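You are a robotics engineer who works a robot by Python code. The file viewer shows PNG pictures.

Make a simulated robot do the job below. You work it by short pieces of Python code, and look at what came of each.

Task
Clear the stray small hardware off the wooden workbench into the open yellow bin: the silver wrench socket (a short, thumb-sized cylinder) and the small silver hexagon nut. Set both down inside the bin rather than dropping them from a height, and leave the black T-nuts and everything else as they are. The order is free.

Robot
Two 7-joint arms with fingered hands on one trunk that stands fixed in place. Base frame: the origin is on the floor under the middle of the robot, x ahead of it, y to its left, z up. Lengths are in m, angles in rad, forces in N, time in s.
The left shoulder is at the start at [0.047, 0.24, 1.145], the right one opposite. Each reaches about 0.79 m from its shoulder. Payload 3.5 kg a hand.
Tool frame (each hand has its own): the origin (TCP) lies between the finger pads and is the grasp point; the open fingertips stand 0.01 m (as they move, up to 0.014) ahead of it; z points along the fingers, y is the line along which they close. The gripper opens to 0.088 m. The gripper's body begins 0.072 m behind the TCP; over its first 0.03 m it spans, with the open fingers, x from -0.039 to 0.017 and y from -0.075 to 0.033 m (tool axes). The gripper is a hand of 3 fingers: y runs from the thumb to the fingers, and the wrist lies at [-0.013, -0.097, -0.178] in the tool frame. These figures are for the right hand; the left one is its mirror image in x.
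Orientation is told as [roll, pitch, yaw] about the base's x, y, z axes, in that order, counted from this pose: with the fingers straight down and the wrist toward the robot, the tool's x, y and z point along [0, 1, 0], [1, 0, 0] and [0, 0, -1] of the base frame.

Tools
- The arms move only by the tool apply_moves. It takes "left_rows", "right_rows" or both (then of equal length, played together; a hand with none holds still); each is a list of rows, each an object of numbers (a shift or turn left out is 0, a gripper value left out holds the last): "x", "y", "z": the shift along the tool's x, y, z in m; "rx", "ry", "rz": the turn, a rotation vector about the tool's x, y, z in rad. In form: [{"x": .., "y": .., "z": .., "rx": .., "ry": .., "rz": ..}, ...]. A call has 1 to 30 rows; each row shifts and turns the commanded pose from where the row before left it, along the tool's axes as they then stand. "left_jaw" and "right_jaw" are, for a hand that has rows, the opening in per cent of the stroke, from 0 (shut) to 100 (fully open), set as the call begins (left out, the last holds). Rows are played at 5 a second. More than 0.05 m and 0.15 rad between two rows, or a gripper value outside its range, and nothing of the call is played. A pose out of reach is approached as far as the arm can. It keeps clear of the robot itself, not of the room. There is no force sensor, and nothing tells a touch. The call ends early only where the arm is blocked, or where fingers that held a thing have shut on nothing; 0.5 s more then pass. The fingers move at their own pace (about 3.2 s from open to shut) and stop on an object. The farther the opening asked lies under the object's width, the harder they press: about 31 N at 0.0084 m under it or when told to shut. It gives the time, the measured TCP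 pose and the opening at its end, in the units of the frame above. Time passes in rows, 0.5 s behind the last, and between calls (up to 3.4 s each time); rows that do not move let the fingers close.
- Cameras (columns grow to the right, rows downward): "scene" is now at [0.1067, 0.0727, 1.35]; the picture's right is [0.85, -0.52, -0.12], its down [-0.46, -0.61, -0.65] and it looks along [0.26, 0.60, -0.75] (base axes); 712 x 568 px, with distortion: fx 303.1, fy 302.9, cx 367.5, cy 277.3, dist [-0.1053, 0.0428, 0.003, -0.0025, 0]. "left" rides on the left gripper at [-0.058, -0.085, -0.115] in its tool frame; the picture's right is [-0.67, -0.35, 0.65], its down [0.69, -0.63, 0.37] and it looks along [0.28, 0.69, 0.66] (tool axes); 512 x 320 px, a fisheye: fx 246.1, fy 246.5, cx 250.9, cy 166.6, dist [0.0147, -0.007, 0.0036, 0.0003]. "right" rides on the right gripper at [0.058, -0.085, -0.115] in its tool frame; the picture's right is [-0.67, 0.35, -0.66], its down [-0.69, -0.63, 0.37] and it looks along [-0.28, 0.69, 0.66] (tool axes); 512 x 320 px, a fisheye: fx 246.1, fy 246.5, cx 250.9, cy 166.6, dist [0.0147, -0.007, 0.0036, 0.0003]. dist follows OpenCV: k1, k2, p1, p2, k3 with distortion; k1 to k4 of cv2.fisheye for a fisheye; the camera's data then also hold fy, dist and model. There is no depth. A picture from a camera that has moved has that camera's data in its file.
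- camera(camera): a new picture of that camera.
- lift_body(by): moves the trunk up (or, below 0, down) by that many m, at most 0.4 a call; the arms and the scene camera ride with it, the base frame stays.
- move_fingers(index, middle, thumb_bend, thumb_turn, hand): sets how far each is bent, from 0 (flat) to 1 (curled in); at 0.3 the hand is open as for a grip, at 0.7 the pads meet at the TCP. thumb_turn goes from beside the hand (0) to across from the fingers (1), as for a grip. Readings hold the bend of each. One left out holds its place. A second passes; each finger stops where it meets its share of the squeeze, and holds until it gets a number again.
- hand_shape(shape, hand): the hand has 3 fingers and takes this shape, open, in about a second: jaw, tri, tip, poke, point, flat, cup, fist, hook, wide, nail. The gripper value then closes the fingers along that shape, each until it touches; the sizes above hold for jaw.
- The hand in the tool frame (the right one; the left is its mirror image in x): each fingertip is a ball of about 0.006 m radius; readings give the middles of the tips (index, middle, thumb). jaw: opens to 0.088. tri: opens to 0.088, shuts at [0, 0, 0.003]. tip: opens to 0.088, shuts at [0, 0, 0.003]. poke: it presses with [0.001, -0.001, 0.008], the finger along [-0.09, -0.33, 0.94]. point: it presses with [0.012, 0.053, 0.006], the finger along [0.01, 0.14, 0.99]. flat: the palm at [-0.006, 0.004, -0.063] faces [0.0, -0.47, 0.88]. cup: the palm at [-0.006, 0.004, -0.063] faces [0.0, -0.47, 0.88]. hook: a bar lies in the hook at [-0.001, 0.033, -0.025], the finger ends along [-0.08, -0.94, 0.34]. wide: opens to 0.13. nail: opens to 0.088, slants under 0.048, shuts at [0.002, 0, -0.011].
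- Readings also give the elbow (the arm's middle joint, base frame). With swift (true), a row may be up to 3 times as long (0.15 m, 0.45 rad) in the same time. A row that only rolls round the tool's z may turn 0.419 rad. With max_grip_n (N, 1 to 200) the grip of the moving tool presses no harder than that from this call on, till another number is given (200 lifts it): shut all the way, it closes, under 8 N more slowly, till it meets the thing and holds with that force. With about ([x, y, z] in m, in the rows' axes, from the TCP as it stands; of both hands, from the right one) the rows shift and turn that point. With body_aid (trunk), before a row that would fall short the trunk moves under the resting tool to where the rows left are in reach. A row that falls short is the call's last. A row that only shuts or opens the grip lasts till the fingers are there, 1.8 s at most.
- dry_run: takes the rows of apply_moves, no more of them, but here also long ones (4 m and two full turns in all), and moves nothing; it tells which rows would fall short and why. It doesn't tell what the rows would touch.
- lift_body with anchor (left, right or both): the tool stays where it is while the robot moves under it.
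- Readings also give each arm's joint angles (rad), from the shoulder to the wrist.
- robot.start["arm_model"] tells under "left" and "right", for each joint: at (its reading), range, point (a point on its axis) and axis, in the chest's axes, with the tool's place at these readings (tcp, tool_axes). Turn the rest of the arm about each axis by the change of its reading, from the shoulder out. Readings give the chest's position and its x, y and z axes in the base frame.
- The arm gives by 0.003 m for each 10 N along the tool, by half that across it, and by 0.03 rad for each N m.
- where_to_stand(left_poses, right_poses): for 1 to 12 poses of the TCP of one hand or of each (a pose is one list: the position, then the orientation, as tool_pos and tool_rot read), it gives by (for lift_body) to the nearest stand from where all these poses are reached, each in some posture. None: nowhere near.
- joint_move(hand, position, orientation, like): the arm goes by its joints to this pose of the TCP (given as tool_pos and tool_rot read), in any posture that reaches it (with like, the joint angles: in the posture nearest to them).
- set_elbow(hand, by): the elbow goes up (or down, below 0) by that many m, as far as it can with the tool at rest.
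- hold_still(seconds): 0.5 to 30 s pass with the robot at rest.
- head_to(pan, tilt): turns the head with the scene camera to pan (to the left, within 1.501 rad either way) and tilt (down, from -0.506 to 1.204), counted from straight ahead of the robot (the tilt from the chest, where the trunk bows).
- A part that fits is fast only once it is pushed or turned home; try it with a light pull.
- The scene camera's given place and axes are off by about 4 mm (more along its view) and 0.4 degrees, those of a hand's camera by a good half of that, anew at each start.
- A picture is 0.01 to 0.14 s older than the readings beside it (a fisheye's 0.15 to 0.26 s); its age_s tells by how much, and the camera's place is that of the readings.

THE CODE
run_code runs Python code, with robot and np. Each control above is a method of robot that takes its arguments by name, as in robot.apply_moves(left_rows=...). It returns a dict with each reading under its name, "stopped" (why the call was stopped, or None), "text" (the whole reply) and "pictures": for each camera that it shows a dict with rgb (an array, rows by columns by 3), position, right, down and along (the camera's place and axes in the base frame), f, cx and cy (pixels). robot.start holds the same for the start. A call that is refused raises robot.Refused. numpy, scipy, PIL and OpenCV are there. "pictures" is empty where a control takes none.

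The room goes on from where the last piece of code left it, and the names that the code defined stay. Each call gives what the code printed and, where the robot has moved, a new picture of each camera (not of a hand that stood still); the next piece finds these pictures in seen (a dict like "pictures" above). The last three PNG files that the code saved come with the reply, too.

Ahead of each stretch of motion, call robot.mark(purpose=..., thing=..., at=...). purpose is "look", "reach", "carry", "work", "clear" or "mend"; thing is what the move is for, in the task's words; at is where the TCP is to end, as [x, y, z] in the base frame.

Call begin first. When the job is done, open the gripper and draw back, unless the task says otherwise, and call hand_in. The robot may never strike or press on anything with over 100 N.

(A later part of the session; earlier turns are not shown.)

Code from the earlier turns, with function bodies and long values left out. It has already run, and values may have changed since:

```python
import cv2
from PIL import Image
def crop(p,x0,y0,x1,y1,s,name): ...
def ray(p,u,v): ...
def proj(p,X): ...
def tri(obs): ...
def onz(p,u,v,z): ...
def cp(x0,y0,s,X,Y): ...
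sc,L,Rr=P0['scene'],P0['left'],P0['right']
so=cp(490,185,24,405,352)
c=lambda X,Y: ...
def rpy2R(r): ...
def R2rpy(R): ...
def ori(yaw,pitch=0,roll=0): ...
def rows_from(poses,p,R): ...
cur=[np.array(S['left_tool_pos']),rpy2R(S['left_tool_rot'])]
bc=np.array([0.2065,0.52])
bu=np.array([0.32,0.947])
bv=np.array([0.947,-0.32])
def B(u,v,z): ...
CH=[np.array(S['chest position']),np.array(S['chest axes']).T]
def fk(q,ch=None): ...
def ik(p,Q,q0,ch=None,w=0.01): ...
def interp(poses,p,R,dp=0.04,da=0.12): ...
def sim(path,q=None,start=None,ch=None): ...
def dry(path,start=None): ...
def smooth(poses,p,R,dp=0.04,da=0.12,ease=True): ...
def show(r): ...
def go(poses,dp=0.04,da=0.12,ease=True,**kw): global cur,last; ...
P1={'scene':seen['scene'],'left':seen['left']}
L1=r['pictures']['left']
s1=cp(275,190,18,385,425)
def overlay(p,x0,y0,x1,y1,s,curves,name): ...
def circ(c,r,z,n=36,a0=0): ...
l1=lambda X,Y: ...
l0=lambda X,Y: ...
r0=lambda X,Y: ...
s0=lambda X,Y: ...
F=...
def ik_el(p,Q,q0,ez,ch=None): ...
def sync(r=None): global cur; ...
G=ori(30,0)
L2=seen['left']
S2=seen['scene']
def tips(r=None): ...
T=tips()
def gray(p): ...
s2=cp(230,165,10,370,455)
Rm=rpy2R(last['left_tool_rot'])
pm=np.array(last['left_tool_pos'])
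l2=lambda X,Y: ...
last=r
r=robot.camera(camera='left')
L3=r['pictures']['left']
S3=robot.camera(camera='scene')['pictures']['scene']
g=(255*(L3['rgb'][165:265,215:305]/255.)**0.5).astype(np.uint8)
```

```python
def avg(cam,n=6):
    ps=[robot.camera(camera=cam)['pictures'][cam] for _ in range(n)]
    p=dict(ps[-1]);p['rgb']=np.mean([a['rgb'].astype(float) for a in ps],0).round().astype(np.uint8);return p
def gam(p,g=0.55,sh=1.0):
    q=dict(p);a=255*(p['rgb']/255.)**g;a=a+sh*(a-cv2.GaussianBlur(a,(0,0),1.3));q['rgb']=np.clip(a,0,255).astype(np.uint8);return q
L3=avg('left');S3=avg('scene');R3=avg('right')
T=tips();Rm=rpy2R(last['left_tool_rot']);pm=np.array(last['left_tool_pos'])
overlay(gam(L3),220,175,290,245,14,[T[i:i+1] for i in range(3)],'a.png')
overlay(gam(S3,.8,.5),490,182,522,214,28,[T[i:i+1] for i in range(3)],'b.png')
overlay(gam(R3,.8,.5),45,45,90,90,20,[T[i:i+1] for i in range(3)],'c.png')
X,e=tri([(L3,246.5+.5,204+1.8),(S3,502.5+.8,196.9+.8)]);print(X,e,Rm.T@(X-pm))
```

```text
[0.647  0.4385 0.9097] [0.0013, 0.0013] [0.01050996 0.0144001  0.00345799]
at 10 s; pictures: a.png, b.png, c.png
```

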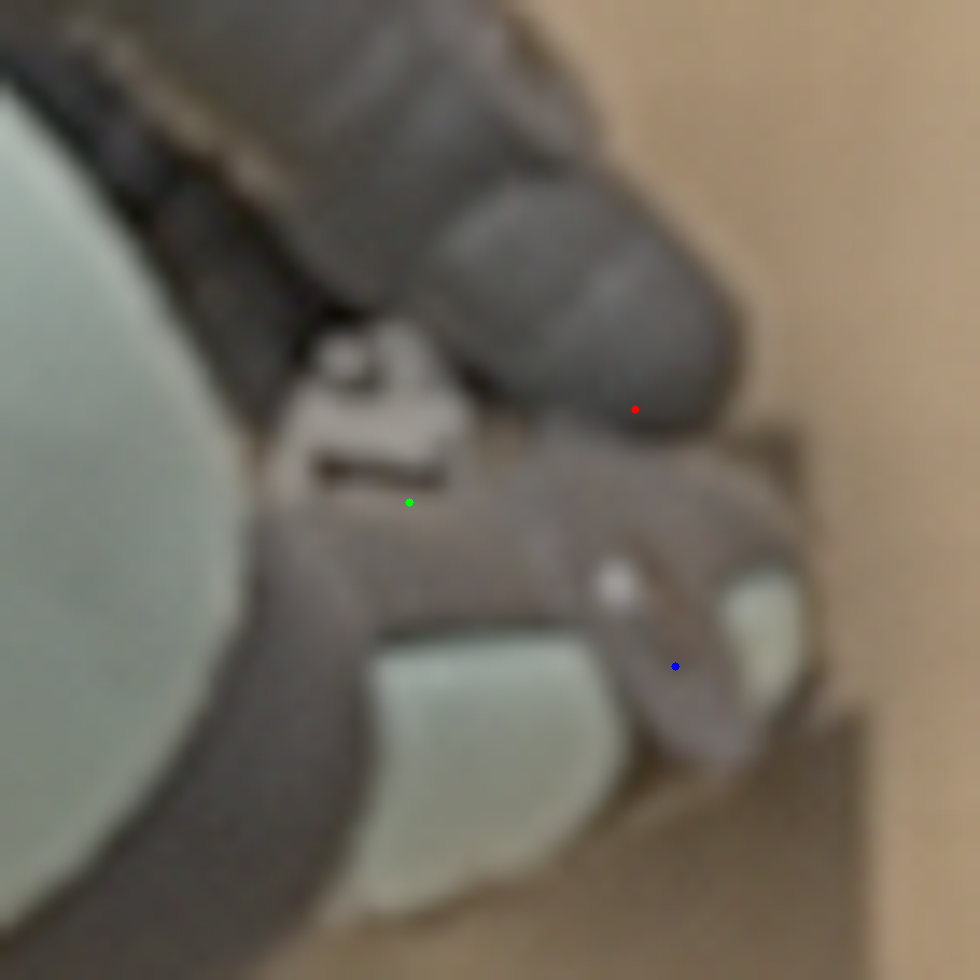

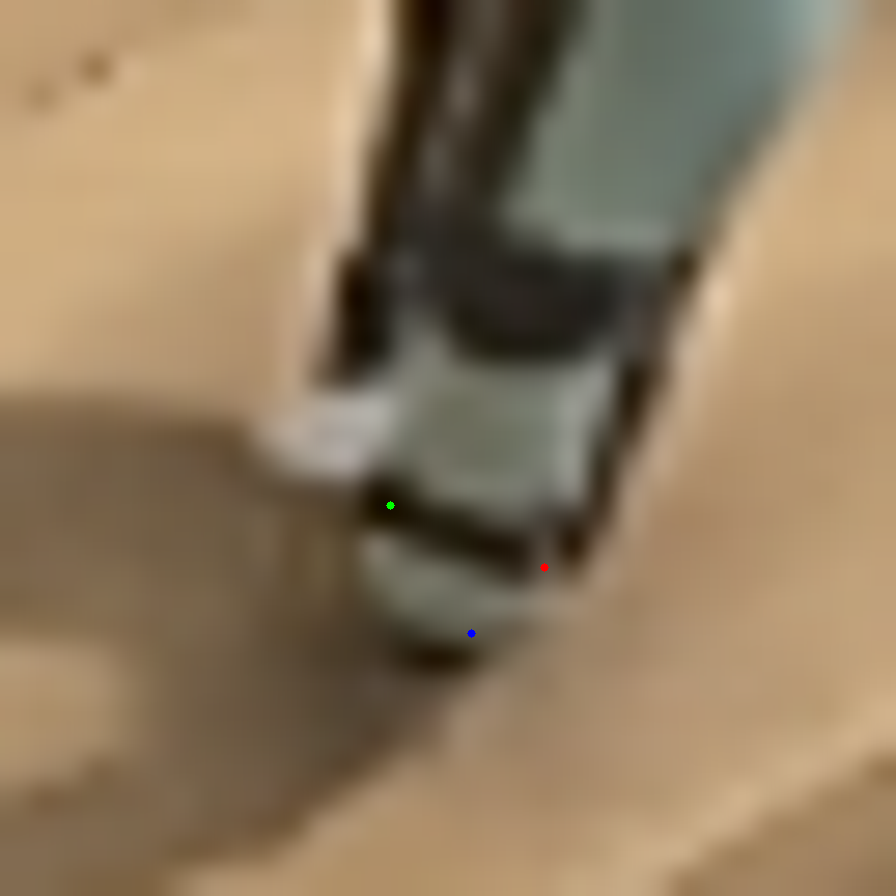

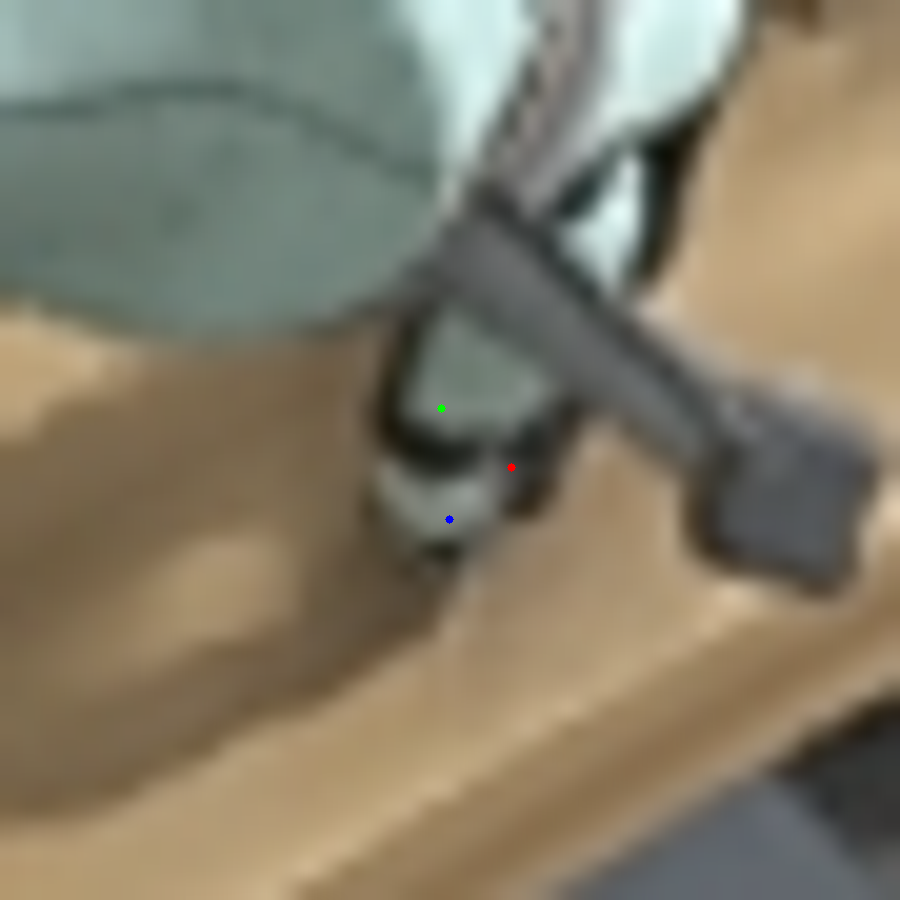

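```python
def cyl(c,ax,r,l):
    ax=np.array(ax,float);ax/=np.linalg.norm(ax);a=np.cross(ax,[0.01,0,1]);a/=np.linalg.norm(a);b=np.cross(ax,a)
    t=np.arange(36)*np.pi/18
    return [np.array(c)+s*l/2*ax+r*(np.outer(np.cos(t),a)+np.outer(np.sin(t),b)) for s in (-1,1)]
C=[pm+k@Rm.T for k in cyl([0.0086,-0.0024,0.002],[0.47,0.88,0],0.009,0.0125)]
def off(p,du,dv): q=dict(p);q['cx']=p['cx']+du;q['cy']=p['cy']+dv;return q
overlay(off(gam(L3),-.5,-1.8),220,175,290,245,14,C,'a.png')
overlay(off(gam(S3,.8,.5),-.8,-.8),490,182,522,214,28,C,'b.png')
```

```text
at 10 s; pictures: a.png, b.png
```

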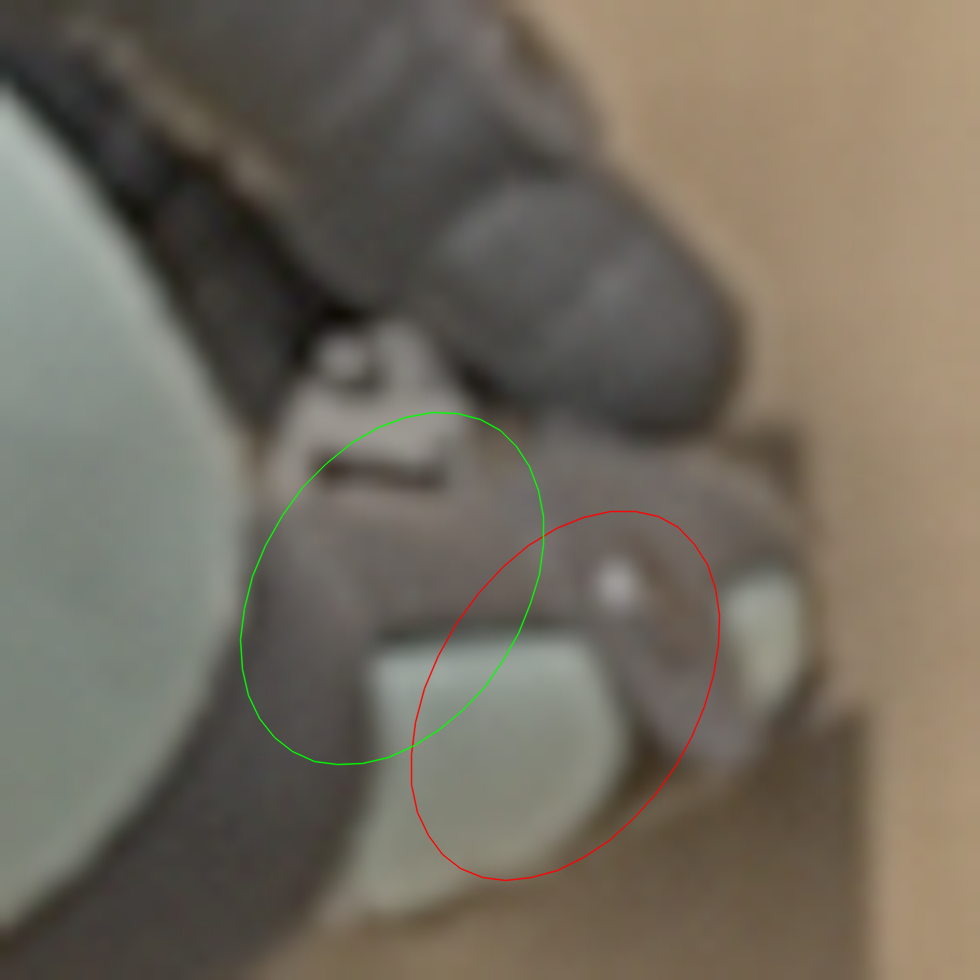

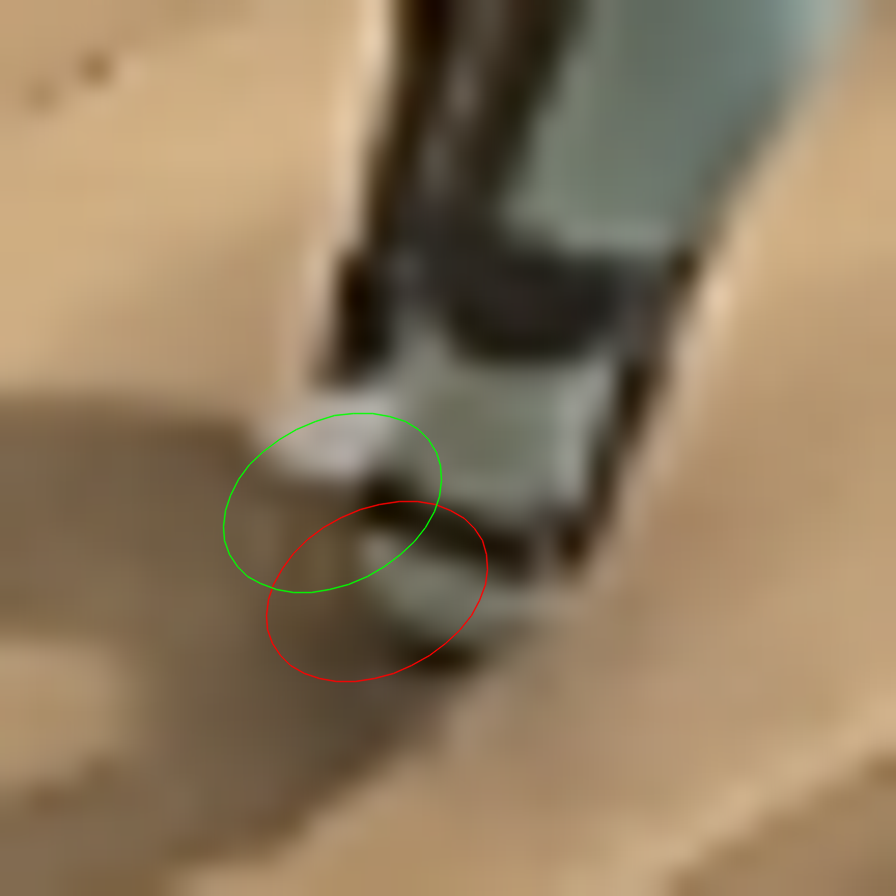

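```python
robot.mark(purpose='carry',thing='silver wrench socket',at=B(-0.06,0.025,0.917).round(3).tolist())
r=go([(cur[0]+[0,0,0.03],G)],dp=0.008)
L4=avg('left');S4=avg('scene');R4=avg('right')
T=tips()
overlay(gam(L4),220,175,290,245,14,[T[i:i+1] for i in range(3)],'a.png')
overlay(gam(S4,.8,.5),492,172,524,204,28,[T[i:i+1] for i in range(3)],'b.png')
crop(gam(L4,.8,.5),180,180,330,320,7,'c.png')
```

```text
rows 6 aim [0.6388 0.4199 0.9425] [0.    0.    0.524]
stopped None
time_s 11.2
left_tool_pos [0.6382, 0.4199, 0.9422]
left_tool_rot [-0.004, 0.0, 0.525]
left_opening 0.0073
left_fingertips [[-0.0051, 0.0027, 0.0019], [0.01, 0.0097, 0.0033], [0.0001, -0.0101, 0.0017]]
left_bend [0.71, 0.67, 0.65, 1.0]
left_joint angles [1.318, 1.243, -1.201, 1.353, 1.405, -1.286, 1.454]
left_elbow [0.2686, 0.4658, 1.1531]
chest position [0.0161, 0.0015, 1.1467]
at 11 s; pictures: scene, left, a.png, b.png, c.png
```

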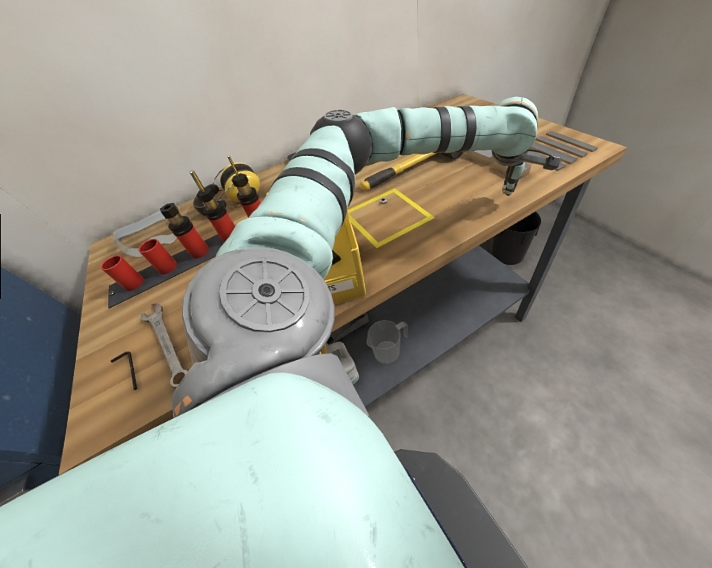

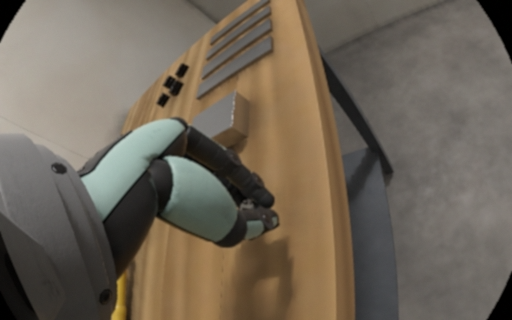

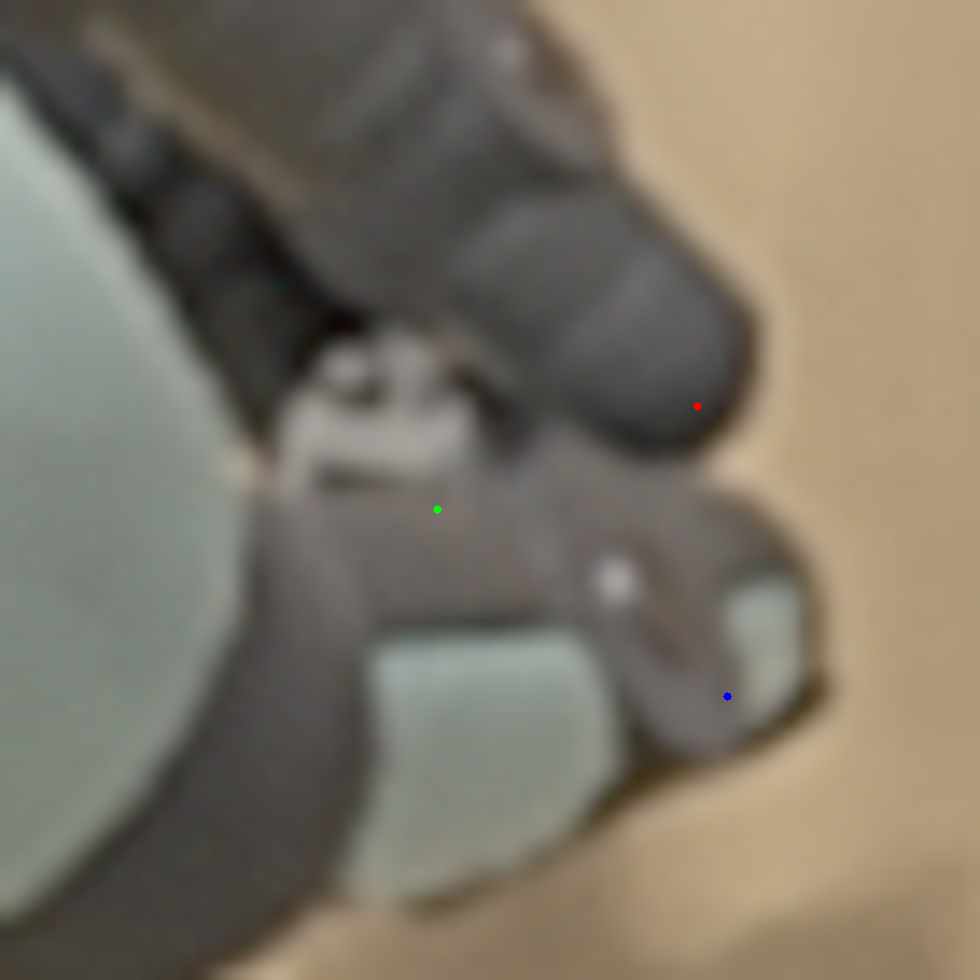

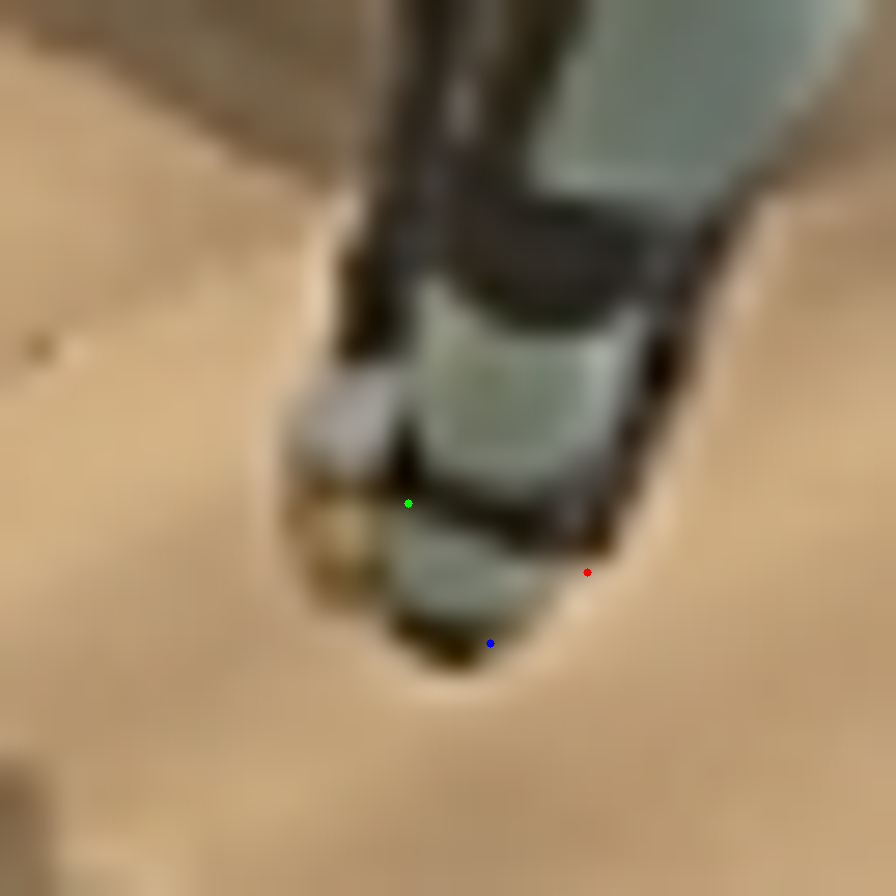

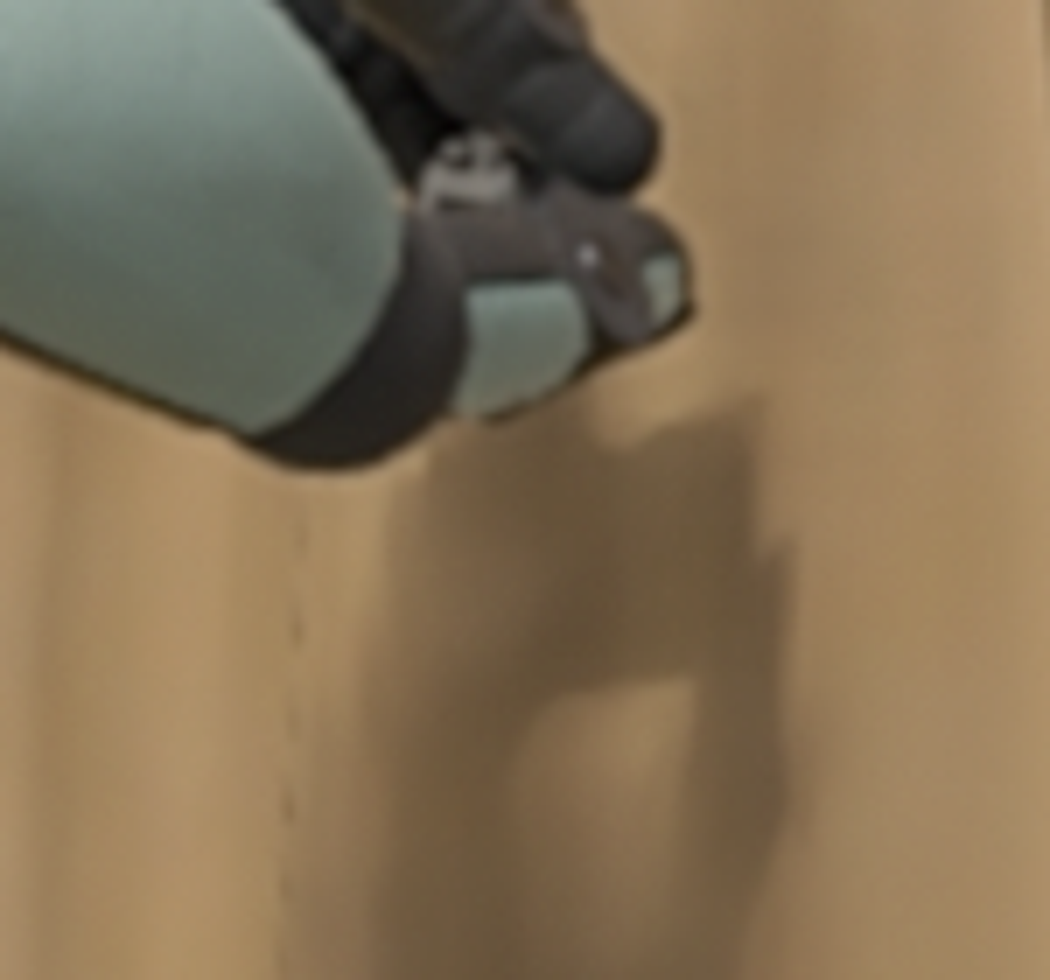

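```python
def seg(a,b,r0,r1=None,n=6):
    r1=r1 or r0;return [(*(np.array(a)+(np.array(b)-a)*t),r0+(r1-r0)*t) for t in np.linspace(0,1,n)]
def hand(op=0.03):
    h=op/2+.006
    return np.array(seg([-.005,h,.003],[-.008,.033+h*.4,-.03],.007,.01)+seg([.009,h,.003],[.012,.033+h*.4,-.03],.007,.01)+seg([-.008,.033+h*.4,-.03],[-.008,.015,-.075],.011)+seg([.012,.033+h*.4,-.03],[.028,.01,-.08],.012)
     +seg([0,-h,.002],[0,-.033-h*.4,-.035],.008,.012)+seg([0,-.033-h*.4,-.035],[0,-.04,-.08],.013,.016)
     +seg([.011,-.015,-.09],[.0125,-.05,-.115],.029,.036)+seg([.0125,-.05,-.115],[.0125,-.097,-.178],.036,.046)+seg([0,-.06,-.125],[-.061,-.093,-.123],.008)+[(-.061,-.093,-.123,.02)])
def boxd(P,lo,hi): return np.linalg.norm(np.maximum(np.maximum(np.array(lo)-P,P-np.array(hi)),0),axis=1)
walls={'L':([-.115,-.073,.9],[.115,-.066,1.03]),'R':([-.115,.066,.9],[.115,.073,1.03]),'back':([.098,-.07,.9],[.115,.07,1.03]),'front':([-.115,-.07,.9],[-.108,.07,.975]),'FR':([-.115,.055,.9],[-.108,.07,1.03]),'FL':([-.115,-.07,.9],[-.108,-.055,1.03])}
TN=[(0.041,-0.026),(0.0025,0.024),(-0.037,-0.026)]
def clear(p,Q,op=0.03):
    H=hand(op);W=p+H[:,:3]@Q.T;P=np.c_[(W[:,:2]-bc)@bu,(W[:,:2]-bc)@bv,W[:,2]]
    d={k:round(float((boxd(P,*w)-H[:,3]).min()),3) for k,w in walls.items()}
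    for i,t in enumerate(TN): d['T%d'%i]=round(float((np.hypot(np.maximum(np.hypot(P[:,0]-t[0],P[:,1]-t[1])-.018,0),np.maximum(P[:,2]-.923,0))-H[:,3]).min()),3)
    return d
for (u,v,y,pt,ro) in [(-0.062,0.02,60,20,-7),(-0.062,0.02,55,20,0),(-0.062,0.022,50,22,-3),(-0.062,0.022,45,20,-3),(-0.06,0.022,45,15,-3),(0.06,0.02,40,12,0),(0.06,0.025,30,15,0),(0.065,0.02,20,20,0),(0.07,0.02,0,22,0),(0.075,0.015,-10,22,0),(0.07,0.02,10,20,8)]:
    Q=ori(y,pt,ro)
    print(u,v,y,pt,ro,clear(B(u,v,0.917),Q),dry([([0.45,0.47,1.06],ori((30+y)/2,pt/2,ro/2)),(B(u,v,1.07),Q),(B(u,v,0.915),Q)])[:130])
```

```text
-0.062 0.02 60 20 -7 {'L': 0.023, 'R': 0.021, 'back': 0.097, 'front': 0.007, 'FR': 0.021, 'FL': 0.026, 'T0': 0.036, 'T1': -0.006, 'T2': 0.015} every row is in reach
-0.062 0.02 55 20 0 {'L': 0.037, 'R': 0.014, 'back': 0.097, 'front': 0.007, 'FR': 0.015, 'FL': 0.038, 'T0': 0.042, 'T1': -0.006, 'T2': 0.018} every row is in reach
-0.062 0.022 50 22 -3 {'L': 0.034, 'R': 0.009, 'back': 0.097, 'front': 0.01, 'FR': 0.019, 'FL': 0.04, 'T0': 0.045, 'T1': -0.007, 'T2': 0.022} every row is in reach
-0.062 0.022 45 20 -3 {'L': 0.032, 'R': 0.005, 'back': 0.098, 'front': 0.01, 'FR': 0.019, 'FL': 0.036, 'T0': 0.049, 'T1': -0.005, 'T2': 0.023} every row is in reach
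-0.06 0.022 45 15 -3 {'L': 0.027, 'R': 0.006, 'back': 0.097, 'front': 0.008, 'FR': 0.02, 'FL': 0.027, 'T0': 0.048, 'T1': -0.003, 'T2': 0.024} every row is in reach
0.06 0.02 40 12 0 {'L': 0.026, 'R': 0.004, 'back': -0.012, 'front': 0.095, 'FR': 0.066, 'FL': 0.106, 'T0': 0.008, 'T1': 0.014, 'T2': 0.054} every row is in reach
0.06 0.025 30 15 0 {'L': 0.032, 'R': -0.008, 'back': -0.012, 'front': 0.1, 'FR': 0.072, 'FL': 0.105, 'T0': 0.01, 'T1': 0.017, 'T2': 0.059} every row is in reach
0.065 0.02 20 20 0 {'L': 0.036, 'R': -0.008, 'back': -0.015, 'front': 0.112, 'FR': 0.088, 'FL': 0.109, 'T0': 0.006, 'T1': 0.027, 'T2': 0.066} every row is in reach
0.07 0.02 0 22 0 {'L': 0.042, 'R': -0.011, 'back': -0.018, 'front': 0.121, 'FR': 0.105, 'FL': 0.106, 'T0': 0.009, 'T1': 0.039, 'T2': 0.077} every row is in reach
0.075 0.015 -10 22 0 {'L': 0.039, 'R': -0.01, 'back': -0.023, 'front': 0.128, 'FR': 0.121, 'FL': 0.108, 'T0': 0.011, 'T1': 0.046, 'T2': 0.084} every row is in reach
0.07 0.02 10 20 8 {'L': 0.045, 'R': -0.011, 'back': -0.012, 'front': 0.098, 'FR': 0.079, 'FL': 0.094, 'T0': 0.008, 'T1': 0.035, 'T2': 0.072} every row is in reach
at 11 s; pictures: scene
```

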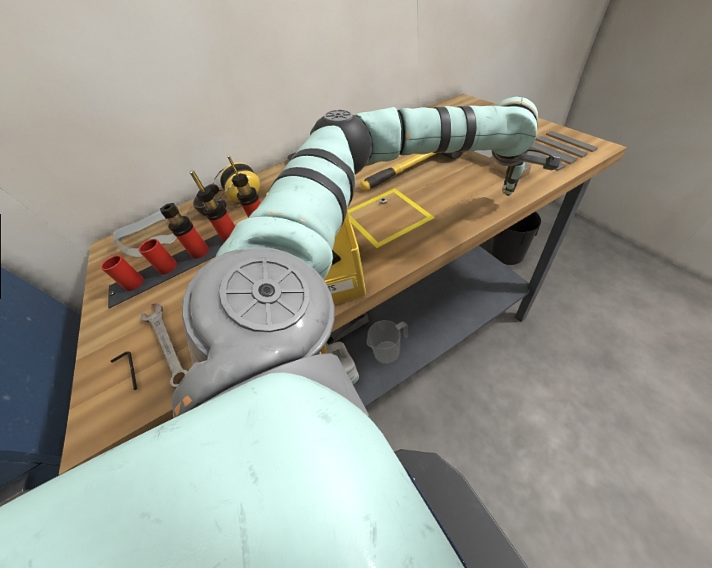

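```python
Rm=rpy2R(last['left_tool_rot']);pm=np.array(last['left_tool_pos'])
def toolcam(p,r):
    Rm=rpy2R(r['left_tool_rot']);pm=np.array(r['left_tool_pos']);q=dict(p)
    q['position']=Rm.T@(p['position']-pm)
    for k in('right','down','along'):q[k]=Rm.T@p[k]
    return off(q,-.5,-1.8)
TC=toolcam(L4,last)
def onx(p,u,v,x):
    o,d=ray(p,u,v);return (o+d*(x-o[0])/d[0]).round(4)
crop(gam(L4),80,100,300,270,5,'a.png')
for (u,v,x) in [(263,198,-.0045),(247,182,-.0055),(228,163,-.0065),(205,146,-.008),(182,135,-.009),(140,145,-.011)]: print('idx',onx(TC,u,v,x))
for (u,v) in [(269,218),(247,222),(229,226),(195,198),(165,185)]: print('th',onx(TC,u,v,0))
```

```text
idx [-0.0045  0.0051 -0.0019]
idx [-0.0055  0.0134 -0.0137]
idx [-0.0065  0.0229 -0.027 ]
idx [-0.008   0.0255 -0.0456]
idx [-0.009   0.0217 -0.063 ]
idx [-0.011  -0.0083 -0.089 ]
th [ 0.     -0.0066  0.0019]
th [ 0.     -0.0163 -0.0233]
th [ 0.     -0.0229 -0.039 ]
th [ 0.     -0.0116 -0.0556]
th [ 0.     -0.0105 -0.0711]
at 11 s; pictures: a.png
```

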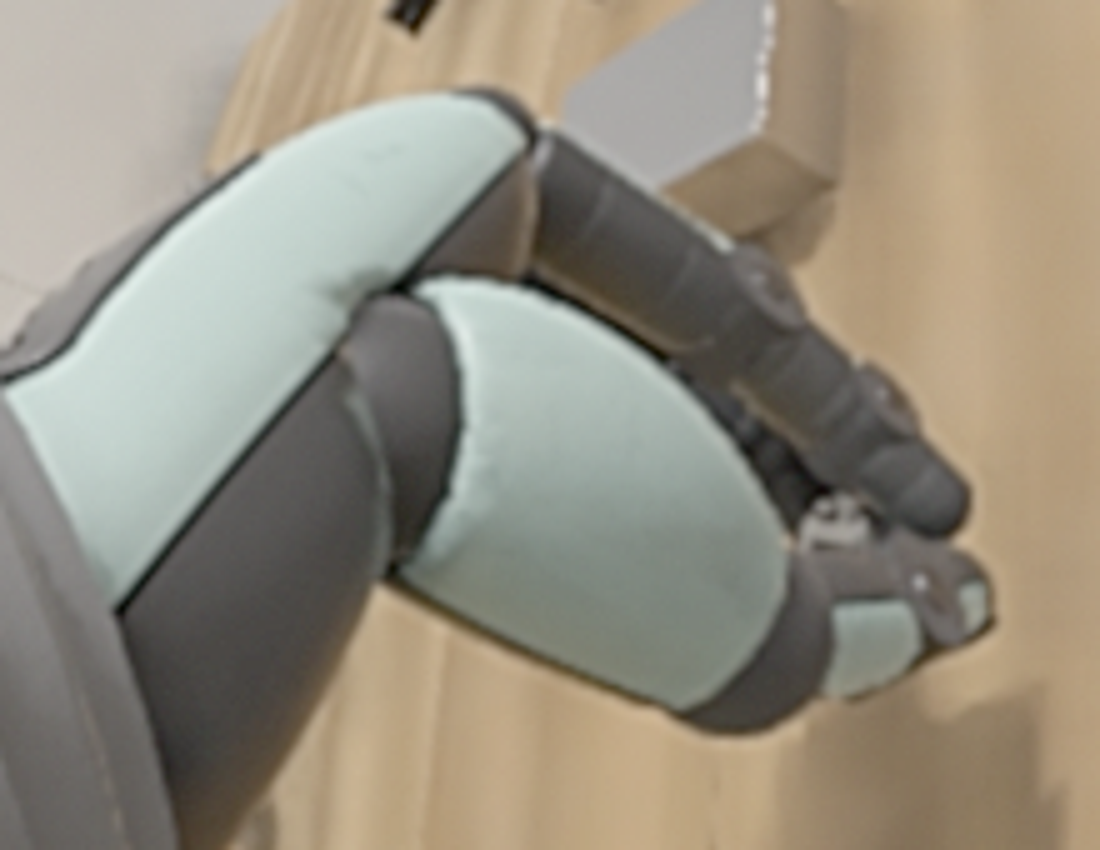

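```python
def hand(op=0.03):
    h=op/2+.006;k=.021+.55*h;t=-.021-.45*h
    return np.array(seg([-.005,h,.003],[-.007,k,-.027],.0065,.009)+seg([.009,h,.003],[.012,k,-.028],.0065,.009)+seg([-.007,k,-.027],[-.009,.021,-.065],.01)+seg([.012,k,-.028],[.014,.021,-.067],.011)
     +seg([0,-h,.002],[0,t,-.039],.007,.012)+seg([0,t,-.039],[0,-.03,-.08],.013,.018)
     +seg([.011,.003,-.085],[.0125,-.05,-.115],.029,.036)+seg([.0125,-.05,-.115],[.0125,-.097,-.178],.036,.046)+seg([0,-.06,-.125],[-.061,-.093,-.123],.008)+[(-.061,-.093,-.123,.02)])
for (u,v,y,pt,ro) in [(-0.064,0.02,60,18,-5),(-0.064,0.02,55,15,-5),(-0.062,0.02,50,12,-3),(-0.062,0.02,45,12,0),(-0.062,0.02,45,8,0),(-0.072,0.005,55,22,0),(-0.06,0.035,60,18,-10),(0.052,0.018,45,8,0),(0.058,0.02,35,8,3),(0.06,0.018,25,12,3)]:
    Q=ori(y,pt,ro)
    print(u,v,y,pt,ro,clear(B(u,v,0.916),Q),dry([([0.45,0.47,1.06],ori((30+y)/2,pt/2,ro/2)),(B(u,v,1.07),Q),(B(u,v,0.914),Q)])[:130])
```

```text
-0.064 0.02 60 18 -5 {'L': 0.026, 'R': 0.018, 'back': 0.101, 'front': 0.015, 'FR': 0.017, 'FL': 0.025, 'T0': 0.047, 'T1': 0.002, 'T2': 0.015} every row is in reach
-0.064 0.02 55 15 -5 {'L': 0.023, 'R': 0.02, 'back': 0.104, 'front': 0.013, 'FR': 0.018, 'FL': 0.02, 'T0': 0.049, 'T1': 0.003, 'T2': 0.017} left hand would fall short: row 3 (row 3: joint 1, 4 at its end (1 is at the shoulder); short by 0.107 m and 0.0 rad; the last pos
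-0.062 0.02 50 12 -3 {'L': 0.023, 'R': 0.017, 'back': 0.106, 'front': 0.014, 'FR': 0.02, 'FL': 0.018, 'T0': 0.051, 'T1': 0.004, 'T2': 0.02} left hand would fall short: row 3 (row 3: joint 1, 4 at its end (1 is at the shoulder); short by 0.128 m and 0.0 rad; the last pos
-0.062 0.02 45 12 0 {'L': 0.027, 'R': 0.013, 'back': 0.108, 'front': 0.014, 'FR': 0.023, 'FL': 0.022, 'T0': 0.055, 'T1': 0.005, 'T2': 0.022} left hand would fall short: row 3 (row 3: joint 1, 4 at its end (1 is at the shoulder); short by 0.127 m and 0.0 rad; the last pos
-0.062 0.02 45 8 0 {'L': 0.022, 'R': 0.014, 'back': 0.111, 'front': 0.011, 'FR': 0.028, 'FL': 0.014, 'T0': 0.056, 'T1': 0.007, 'T2': 0.023} left hand would fall short: row 2, 3 (row 2: joint 4 at its end (1 is at the shoulder); short by 0.008 m and 0.0 rad; the last pos
-0.072 0.005 55 22 0 {'L': 0.023, 'R': 0.02, 'back': 0.105, 'front': 0.01, 'FR': 0.017, 'FL': 0.024, 'T0': 0.048, 'T1': 0.009, 'T2': 0.004} every row is in reach
-0.06 0.035 60 18 -10 {'L': 0.029, 'R': 0.011, 'back': 0.096, 'front': 0.02, 'FR': 0.02, 'FL': 0.029, 'T0': 0.051, 'T1': -0.003, 'T2': 0.027} every row is in reach
0.052 0.018 45 8 0 {'L': 0.02, 'R': 0.014, 'back': -0.003, 'front': 0.08, 'FR': 0.051, 'FL': 0.084, 'T0': 0.01, 'T1': 0.008, 'T2': 0.051} every row is in reach
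0.058 0.02 35 8 3 {'L': 0.023, 'R': 0.008, 'back': -0.006, 'front': 0.078, 'FR': 0.052, 'FL': 0.088, 'T0': 0.008, 'T1': 0.015, 'T2': 0.057} every row is in reach
0.06 0.018 25 12 3 {'L': 0.024, 'R': 0.005, 'back': -0.01, 'front': 0.087, 'FR': 0.066, 'FL': 0.085, 'T0': 0.004, 'T1': 0.022, 'T2': 0.061} every row is in reach
at 11 s; pictures: scene
```

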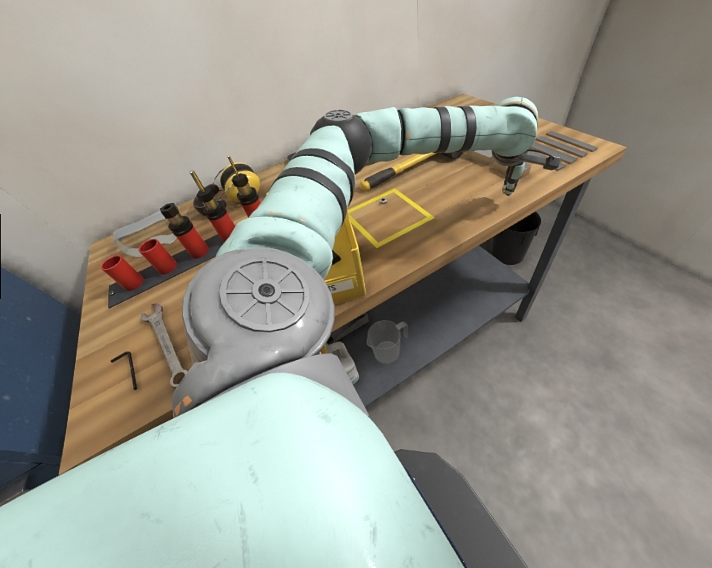

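```python
Qp=ori(55,20,-3)
for dz in (0,0.12):
    ch=[CH[0]+[0,0,dz],CH[1]]
    for name,P,Q in [('hover',B(-0.066,0.02,1.06),Qp),('place',B(-0.066,0.02,.916),Qp),('nut',np.array([.424,.62,.91]),ori(45))]:
        print(dz,name);q=np.array([-0.3,1,0.5,2.2,1.5,-1.8,1.8])
        for ez in np.array([0.95,1.0,1.05,1.1,1.15,1.2])+dz:
            q,e=ik_el(P,Q,q,ez,ch);print('  ',round(e,4),q.round(2),fk(q,ch)[2][3].round(3))
```

```text
0 hover
   0.0023 [-0.55  1.18  1.31  2.42  2.84 -2.83  2.56] [-0.05   0.522  1.09 ]
   0.0015 [-0.55  1.18  1.32  2.42  2.84 -2.83  2.56] [-0.05   0.522  1.091]
   0.0007 [-0.56  1.18  1.32  2.42  2.84 -2.83  2.56] [-0.05   0.523  1.092]
   0.0 [-0.6   1.19  1.34  2.42  2.76 -2.73  2.47] [-0.055  0.522  1.1  ]
   0.0 [-0.9   1.23  1.47  2.42  2.46 -2.28  2.12] [-0.086  0.515  1.15 ]
   0.0001 [-1.13  1.24  1.57  2.41  2.34 -2.03  1.96] [-0.102  0.505  1.189]
0 place
   0.0045 [-0.43  0.73  0.85  2.49  2.03 -2.59  2.07] [-0.074  0.453  0.966]
   0.003 [-0.57  0.85  0.83  2.49  1.87 -2.28  1.95] [-0.095  0.472  1.01 ]
   0.0015 [-0.71  0.96  0.84  2.49  1.78 -2.04  1.89] [-0.107  0.486  1.055]
   0.0 [-0.86  1.07  0.87  2.49  1.7  -1.83  1.86] [-0.112  0.496  1.1  ]
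   0.0 [-1.05  1.18  0.92  2.49  1.63 -1.61  1.84] [-0.109  0.503  1.15 ]
   0.0002 [-1.13  1.22  0.95  2.48  1.6  -1.52  1.83] [-0.105  0.505  1.17 ]
0 nut
   0.0 [ 0.24  0.82  0.59  1.68  1.05 -1.89  1.01] [0.112 0.467 0.95 ]
   0.0 [ 0.09  1.05  0.43  1.67  1.17 -1.7   1.15] [0.078 0.506 1.   ]
   0.0 [-0.01  1.24  0.31  1.66  1.24 -1.51  1.24] [0.064 0.528 1.05 ]
   0.0 [-0.09  1.42  0.19  1.65  1.29 -1.32  1.31] [0.06 0.54 1.1 ]
   0.0 [-0.15  1.61  0.06  1.65  1.33 -1.12  1.37] [0.067 0.542 1.15 ]
   0.0 [-0.11  1.8  -0.17  1.65  1.36 -0.91  1.43] [0.083 0.536 1.2  ]
0.12 hover
   0.0064 [-0.39  0.79  0.92  2.49  2.29 -2.79  2.28] [-0.061  0.466  1.093]
   0.0049 [-0.54  0.89  0.91  2.49  2.04 -2.4   2.05] [-0.085  0.481  1.136]
   0.0034 [-0.7   0.99  0.93  2.49  1.92 -2.13  1.95] [-0.101  0.492  1.181]
   0.002 [-0.87  1.09  0.97  2.49  1.83 -1.9   1.89] [-0.109  0.499  1.226]
   0.0005 [-1.05  1.17  1.03  2.49  1.76 -1.69  1.85] [-0.111  0.502  1.271]
   0.0002 [-1.13  1.2   1.06  2.49  1.73 -1.61  1.84] [-0.109  0.502  1.291]
0.12 place
   0.0 [-0.54  0.59  0.5   2.35  1.25 -1.93  1.55] [-0.113  0.409  1.07 ]
   0.0 [-0.65  0.79  0.43  2.34  1.22 -1.73  1.65] [-0.118  0.45   1.12 ]
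   0.0 [-0.74  0.98  0.38  2.34  1.19 -1.54  1.74] [-0.11   0.483  1.17 ]
   0.0 [-0.83  1.18  0.34  2.33  1.14 -1.35  1.84] [-0.09   0.508  1.22 ]
   0.0 [-0.95  1.38  0.33  2.32  1.06 -1.16  1.96] [-0.057  0.526  1.27 ]
   0.0 [-1.13  1.6   0.38  2.31  0.95 -0.97  2.13] [-0.012  0.533  1.318]
0.12 nut
   0.0 [ 0.08  0.86  0.32  1.51  0.87 -1.36  0.99] [0.073 0.473 1.07 ]
   0.0 [ 0.02  1.08  0.1   1.5   0.95 -1.21  1.16] [0.066 0.507 1.12 ]
   0.0 [ 0.03  1.28 -0.14  1.5   1.01 -1.05  1.31] [0.073 0.528 1.17 ]
   0.0 [ 0.14  1.48 -0.46  1.51  1.03 -0.87  1.47] [0.092 0.538 1.22 ]
   0.0 [ 0.56  1.64 -1.11  1.53  0.98 -0.67  1.68] [0.125 0.535 1.269]
   0.0 [ 1.48  1.59 -2.31  1.52  0.72 -0.44  2.11] [0.182 0.515 1.319]
at 11 s; pictures: none, as the robot has not moved
```

```python
last=robot.lift_body(by=0.13);show(last);print(last['chest axes'],last['right_tool_pos']);sync()
Qp=ori(50,12,-3)
print(dry([(B(-0.005,0.015,1.07),Qp),(B(-0.035,0.018,0.99),Qp),(B(-0.065,0.02,0.914),Qp)]))
```

```text
stopped None
time_s 13.3
left_tool_pos [0.6389, 0.4224, 1.0709]
left_tool_rot [-0.003, -0.001, 0.523]
left_opening 0.0067
left_fingertips [[-0.0051, 0.0014, 0.0021], [0.009, 0.0098, 0.0033], [0.0, -0.009, 0.0021]]
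left_bend [0.71, 0.67, 0.66, 1.0]
left_joint angles [1.066, 0.972, -0.803, 1.098, 1.236, -1.415, 1.267]
left_elbow [0.2616, 0.4297, 1.2362]
chest position [-0.018, 0.0019, 1.2811]
[[0.9995, 0.0, -0.0301], [0.0, 1.0, -0.0013], [0.0301, 0.0013, 0.9995]] [0.4053, 0.0196, 1.4493]
every row is in reach
at 13 s; pictures: scene, right, left
```

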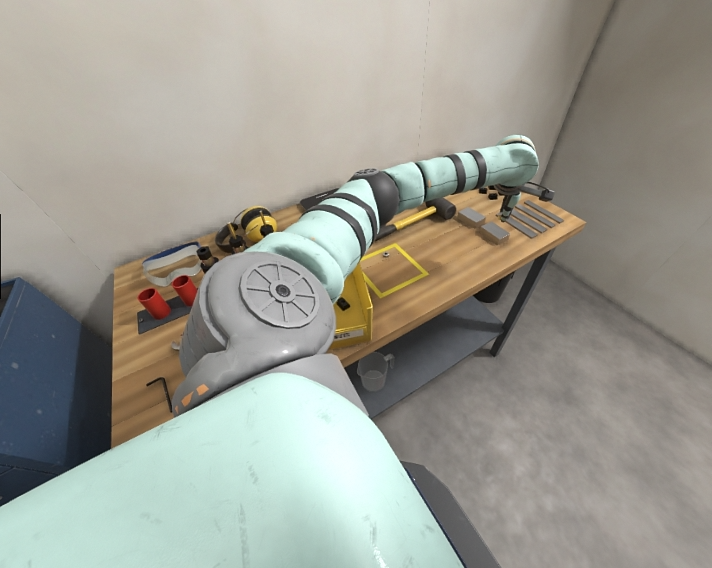

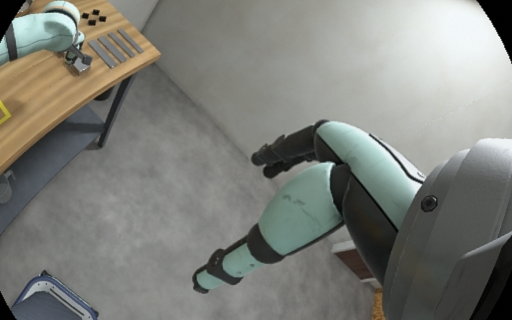

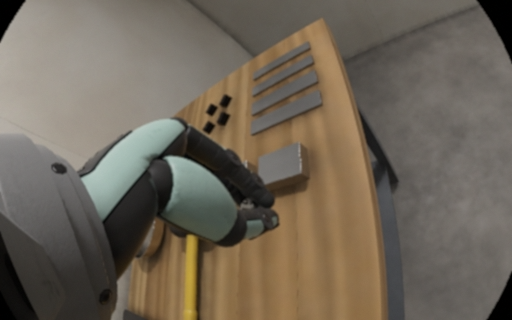

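```python
L5=avg('left');S5=avg('scene');r5=last
T=tips()
overlay(gam(L5),220,175,290,245,14,[],'a.png')
overlay(gam(S5,.8,.5),490,196,522,228,28,[T[i:i+1] for i in range(3)],'b.png')
```

```text
at 13 s; pictures: a.png, b.png
```

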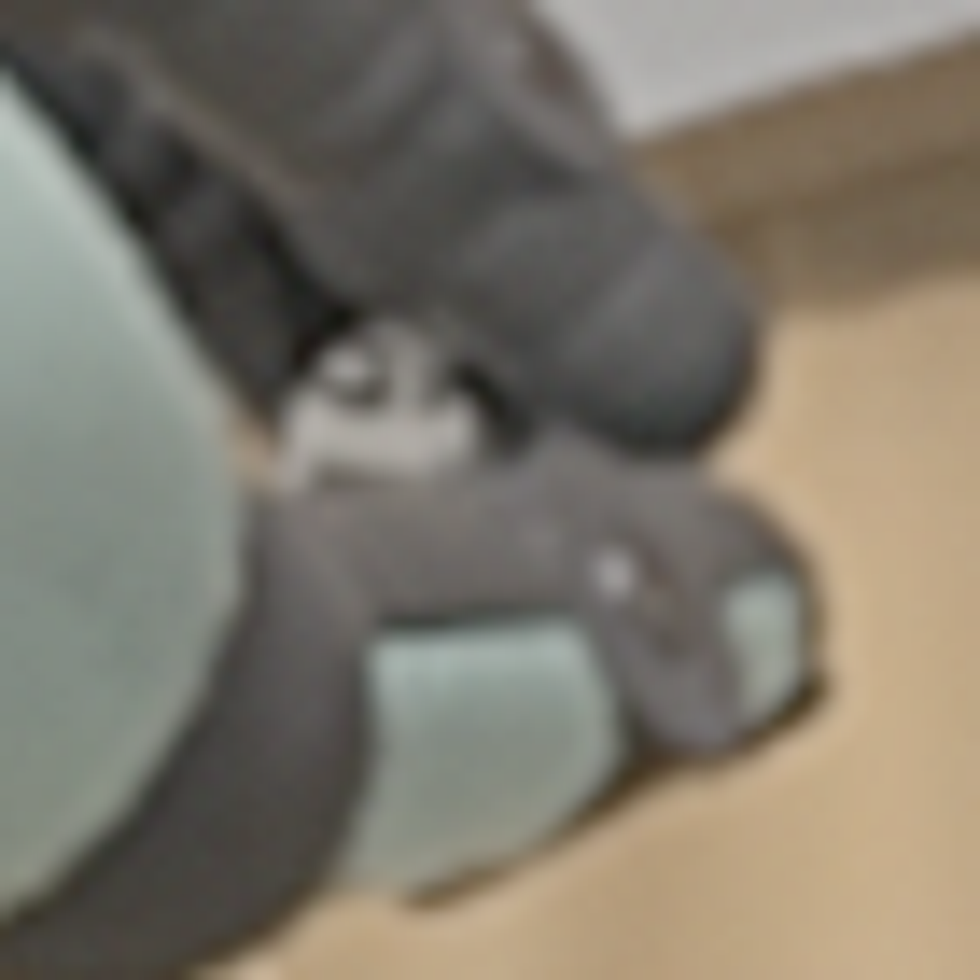

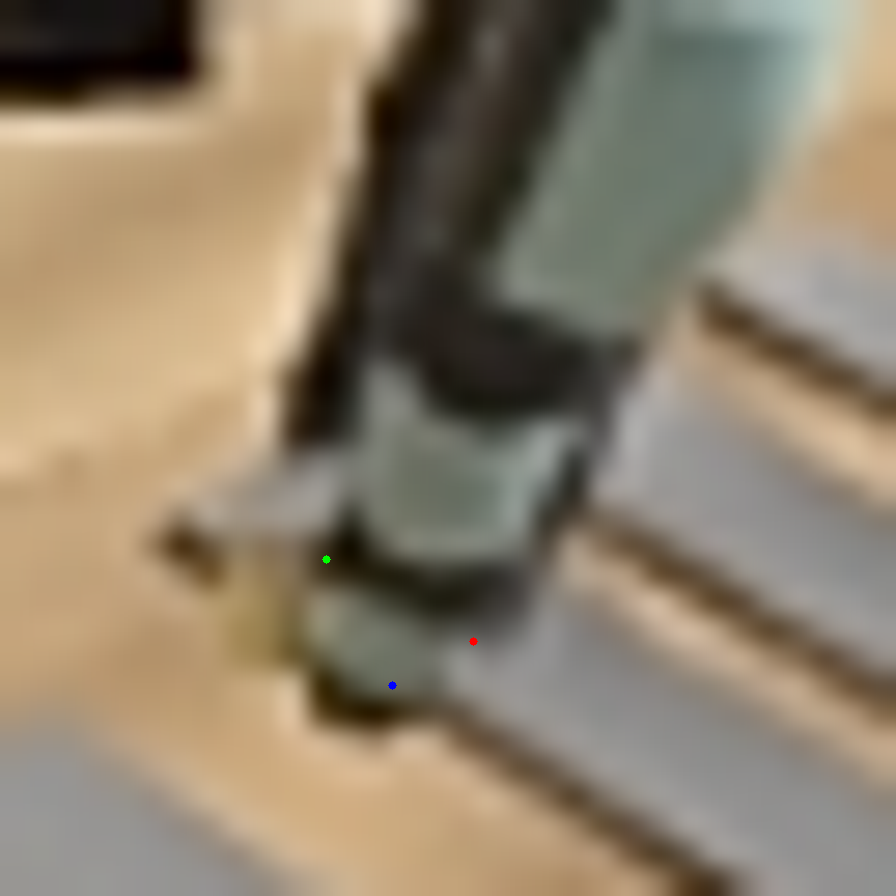

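```python
path=[([0.45,0.48,1.075],ori(40,5,-1)),(B(-0.02,0.06,1.068),ori(48,11,-3)),(B(-0.025,0.015,1.05),Qp)]
t=dry(path+[(B(-0.065,0.02,0.914),Qp)]);print(t)
if t.startswith('every'): r=go(path,dp=0.032)
```

```text
every row is in reach
rows 16 aim [0.2127 0.4915 1.05  ] [-0.052  0.209  0.873]
stopped stopped in row 5 (left hand): the held thing left the tool; the commanded pose is now the measured one
time_s 14.8
left_tool_pos [0.5223, 0.4553, 1.075]
left_tool_rot [-0.012, 0.052, 0.624]
left_opening 0.0
left_fingertips [[-0.0048, -0.0005, 0.0027], [0.0086, 0.0029, 0.0017], [0.0013, -0.0063, 0.0024]]
left_bend [0.71, 0.71, 0.7, 1.0]
left_joint angles [0.803, 1.333, -0.724, 1.62, 1.4, -1.536, 1.574]
left_elbow [0.1695, 0.5053, 1.261]
chest position [-0.0198, 0.0036, 1.2804]
at 15 s; pictures: scene, left
```

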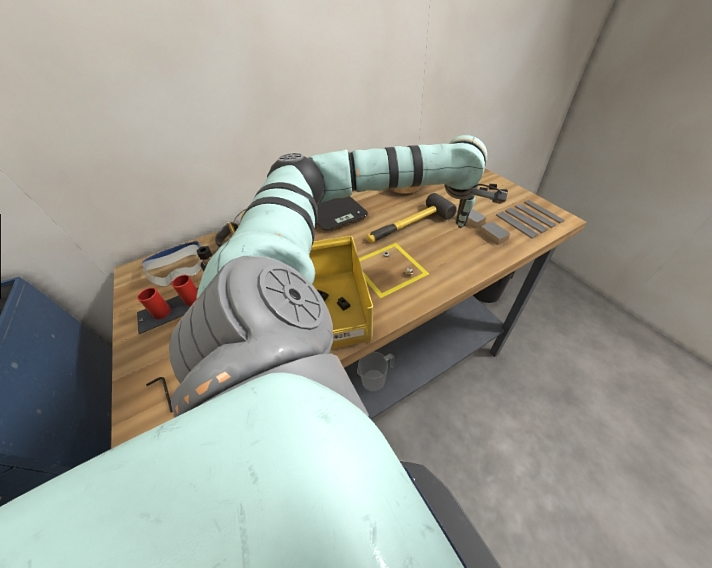

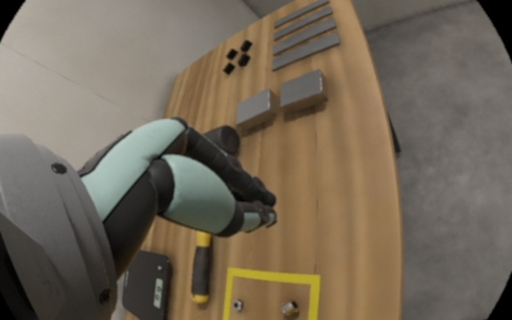

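```python
sync()
Ls=seen['left'];Ss=seen['scene']
L6=avg('left');S6=avg('scene');R6=avg('right')
a=np.hstack([Ls['rgb'][250:320,215:335],L6['rgb'][250:320,215:335]]);Image.fromarray(a).resize((1440,420),Image.BICUBIC).save('a.png')
a=np.hstack([Ss['rgb'][225:325,350:450],S6['rgb'][225:325,350:450]]);Image.fromarray(a).resize((1400,700),Image.BICUBIC).save('b.png')
Image.fromarray(S6['rgb']).save('c.png')
```

```text
at 15 s; pictures: a.png, b.png, c.png
```

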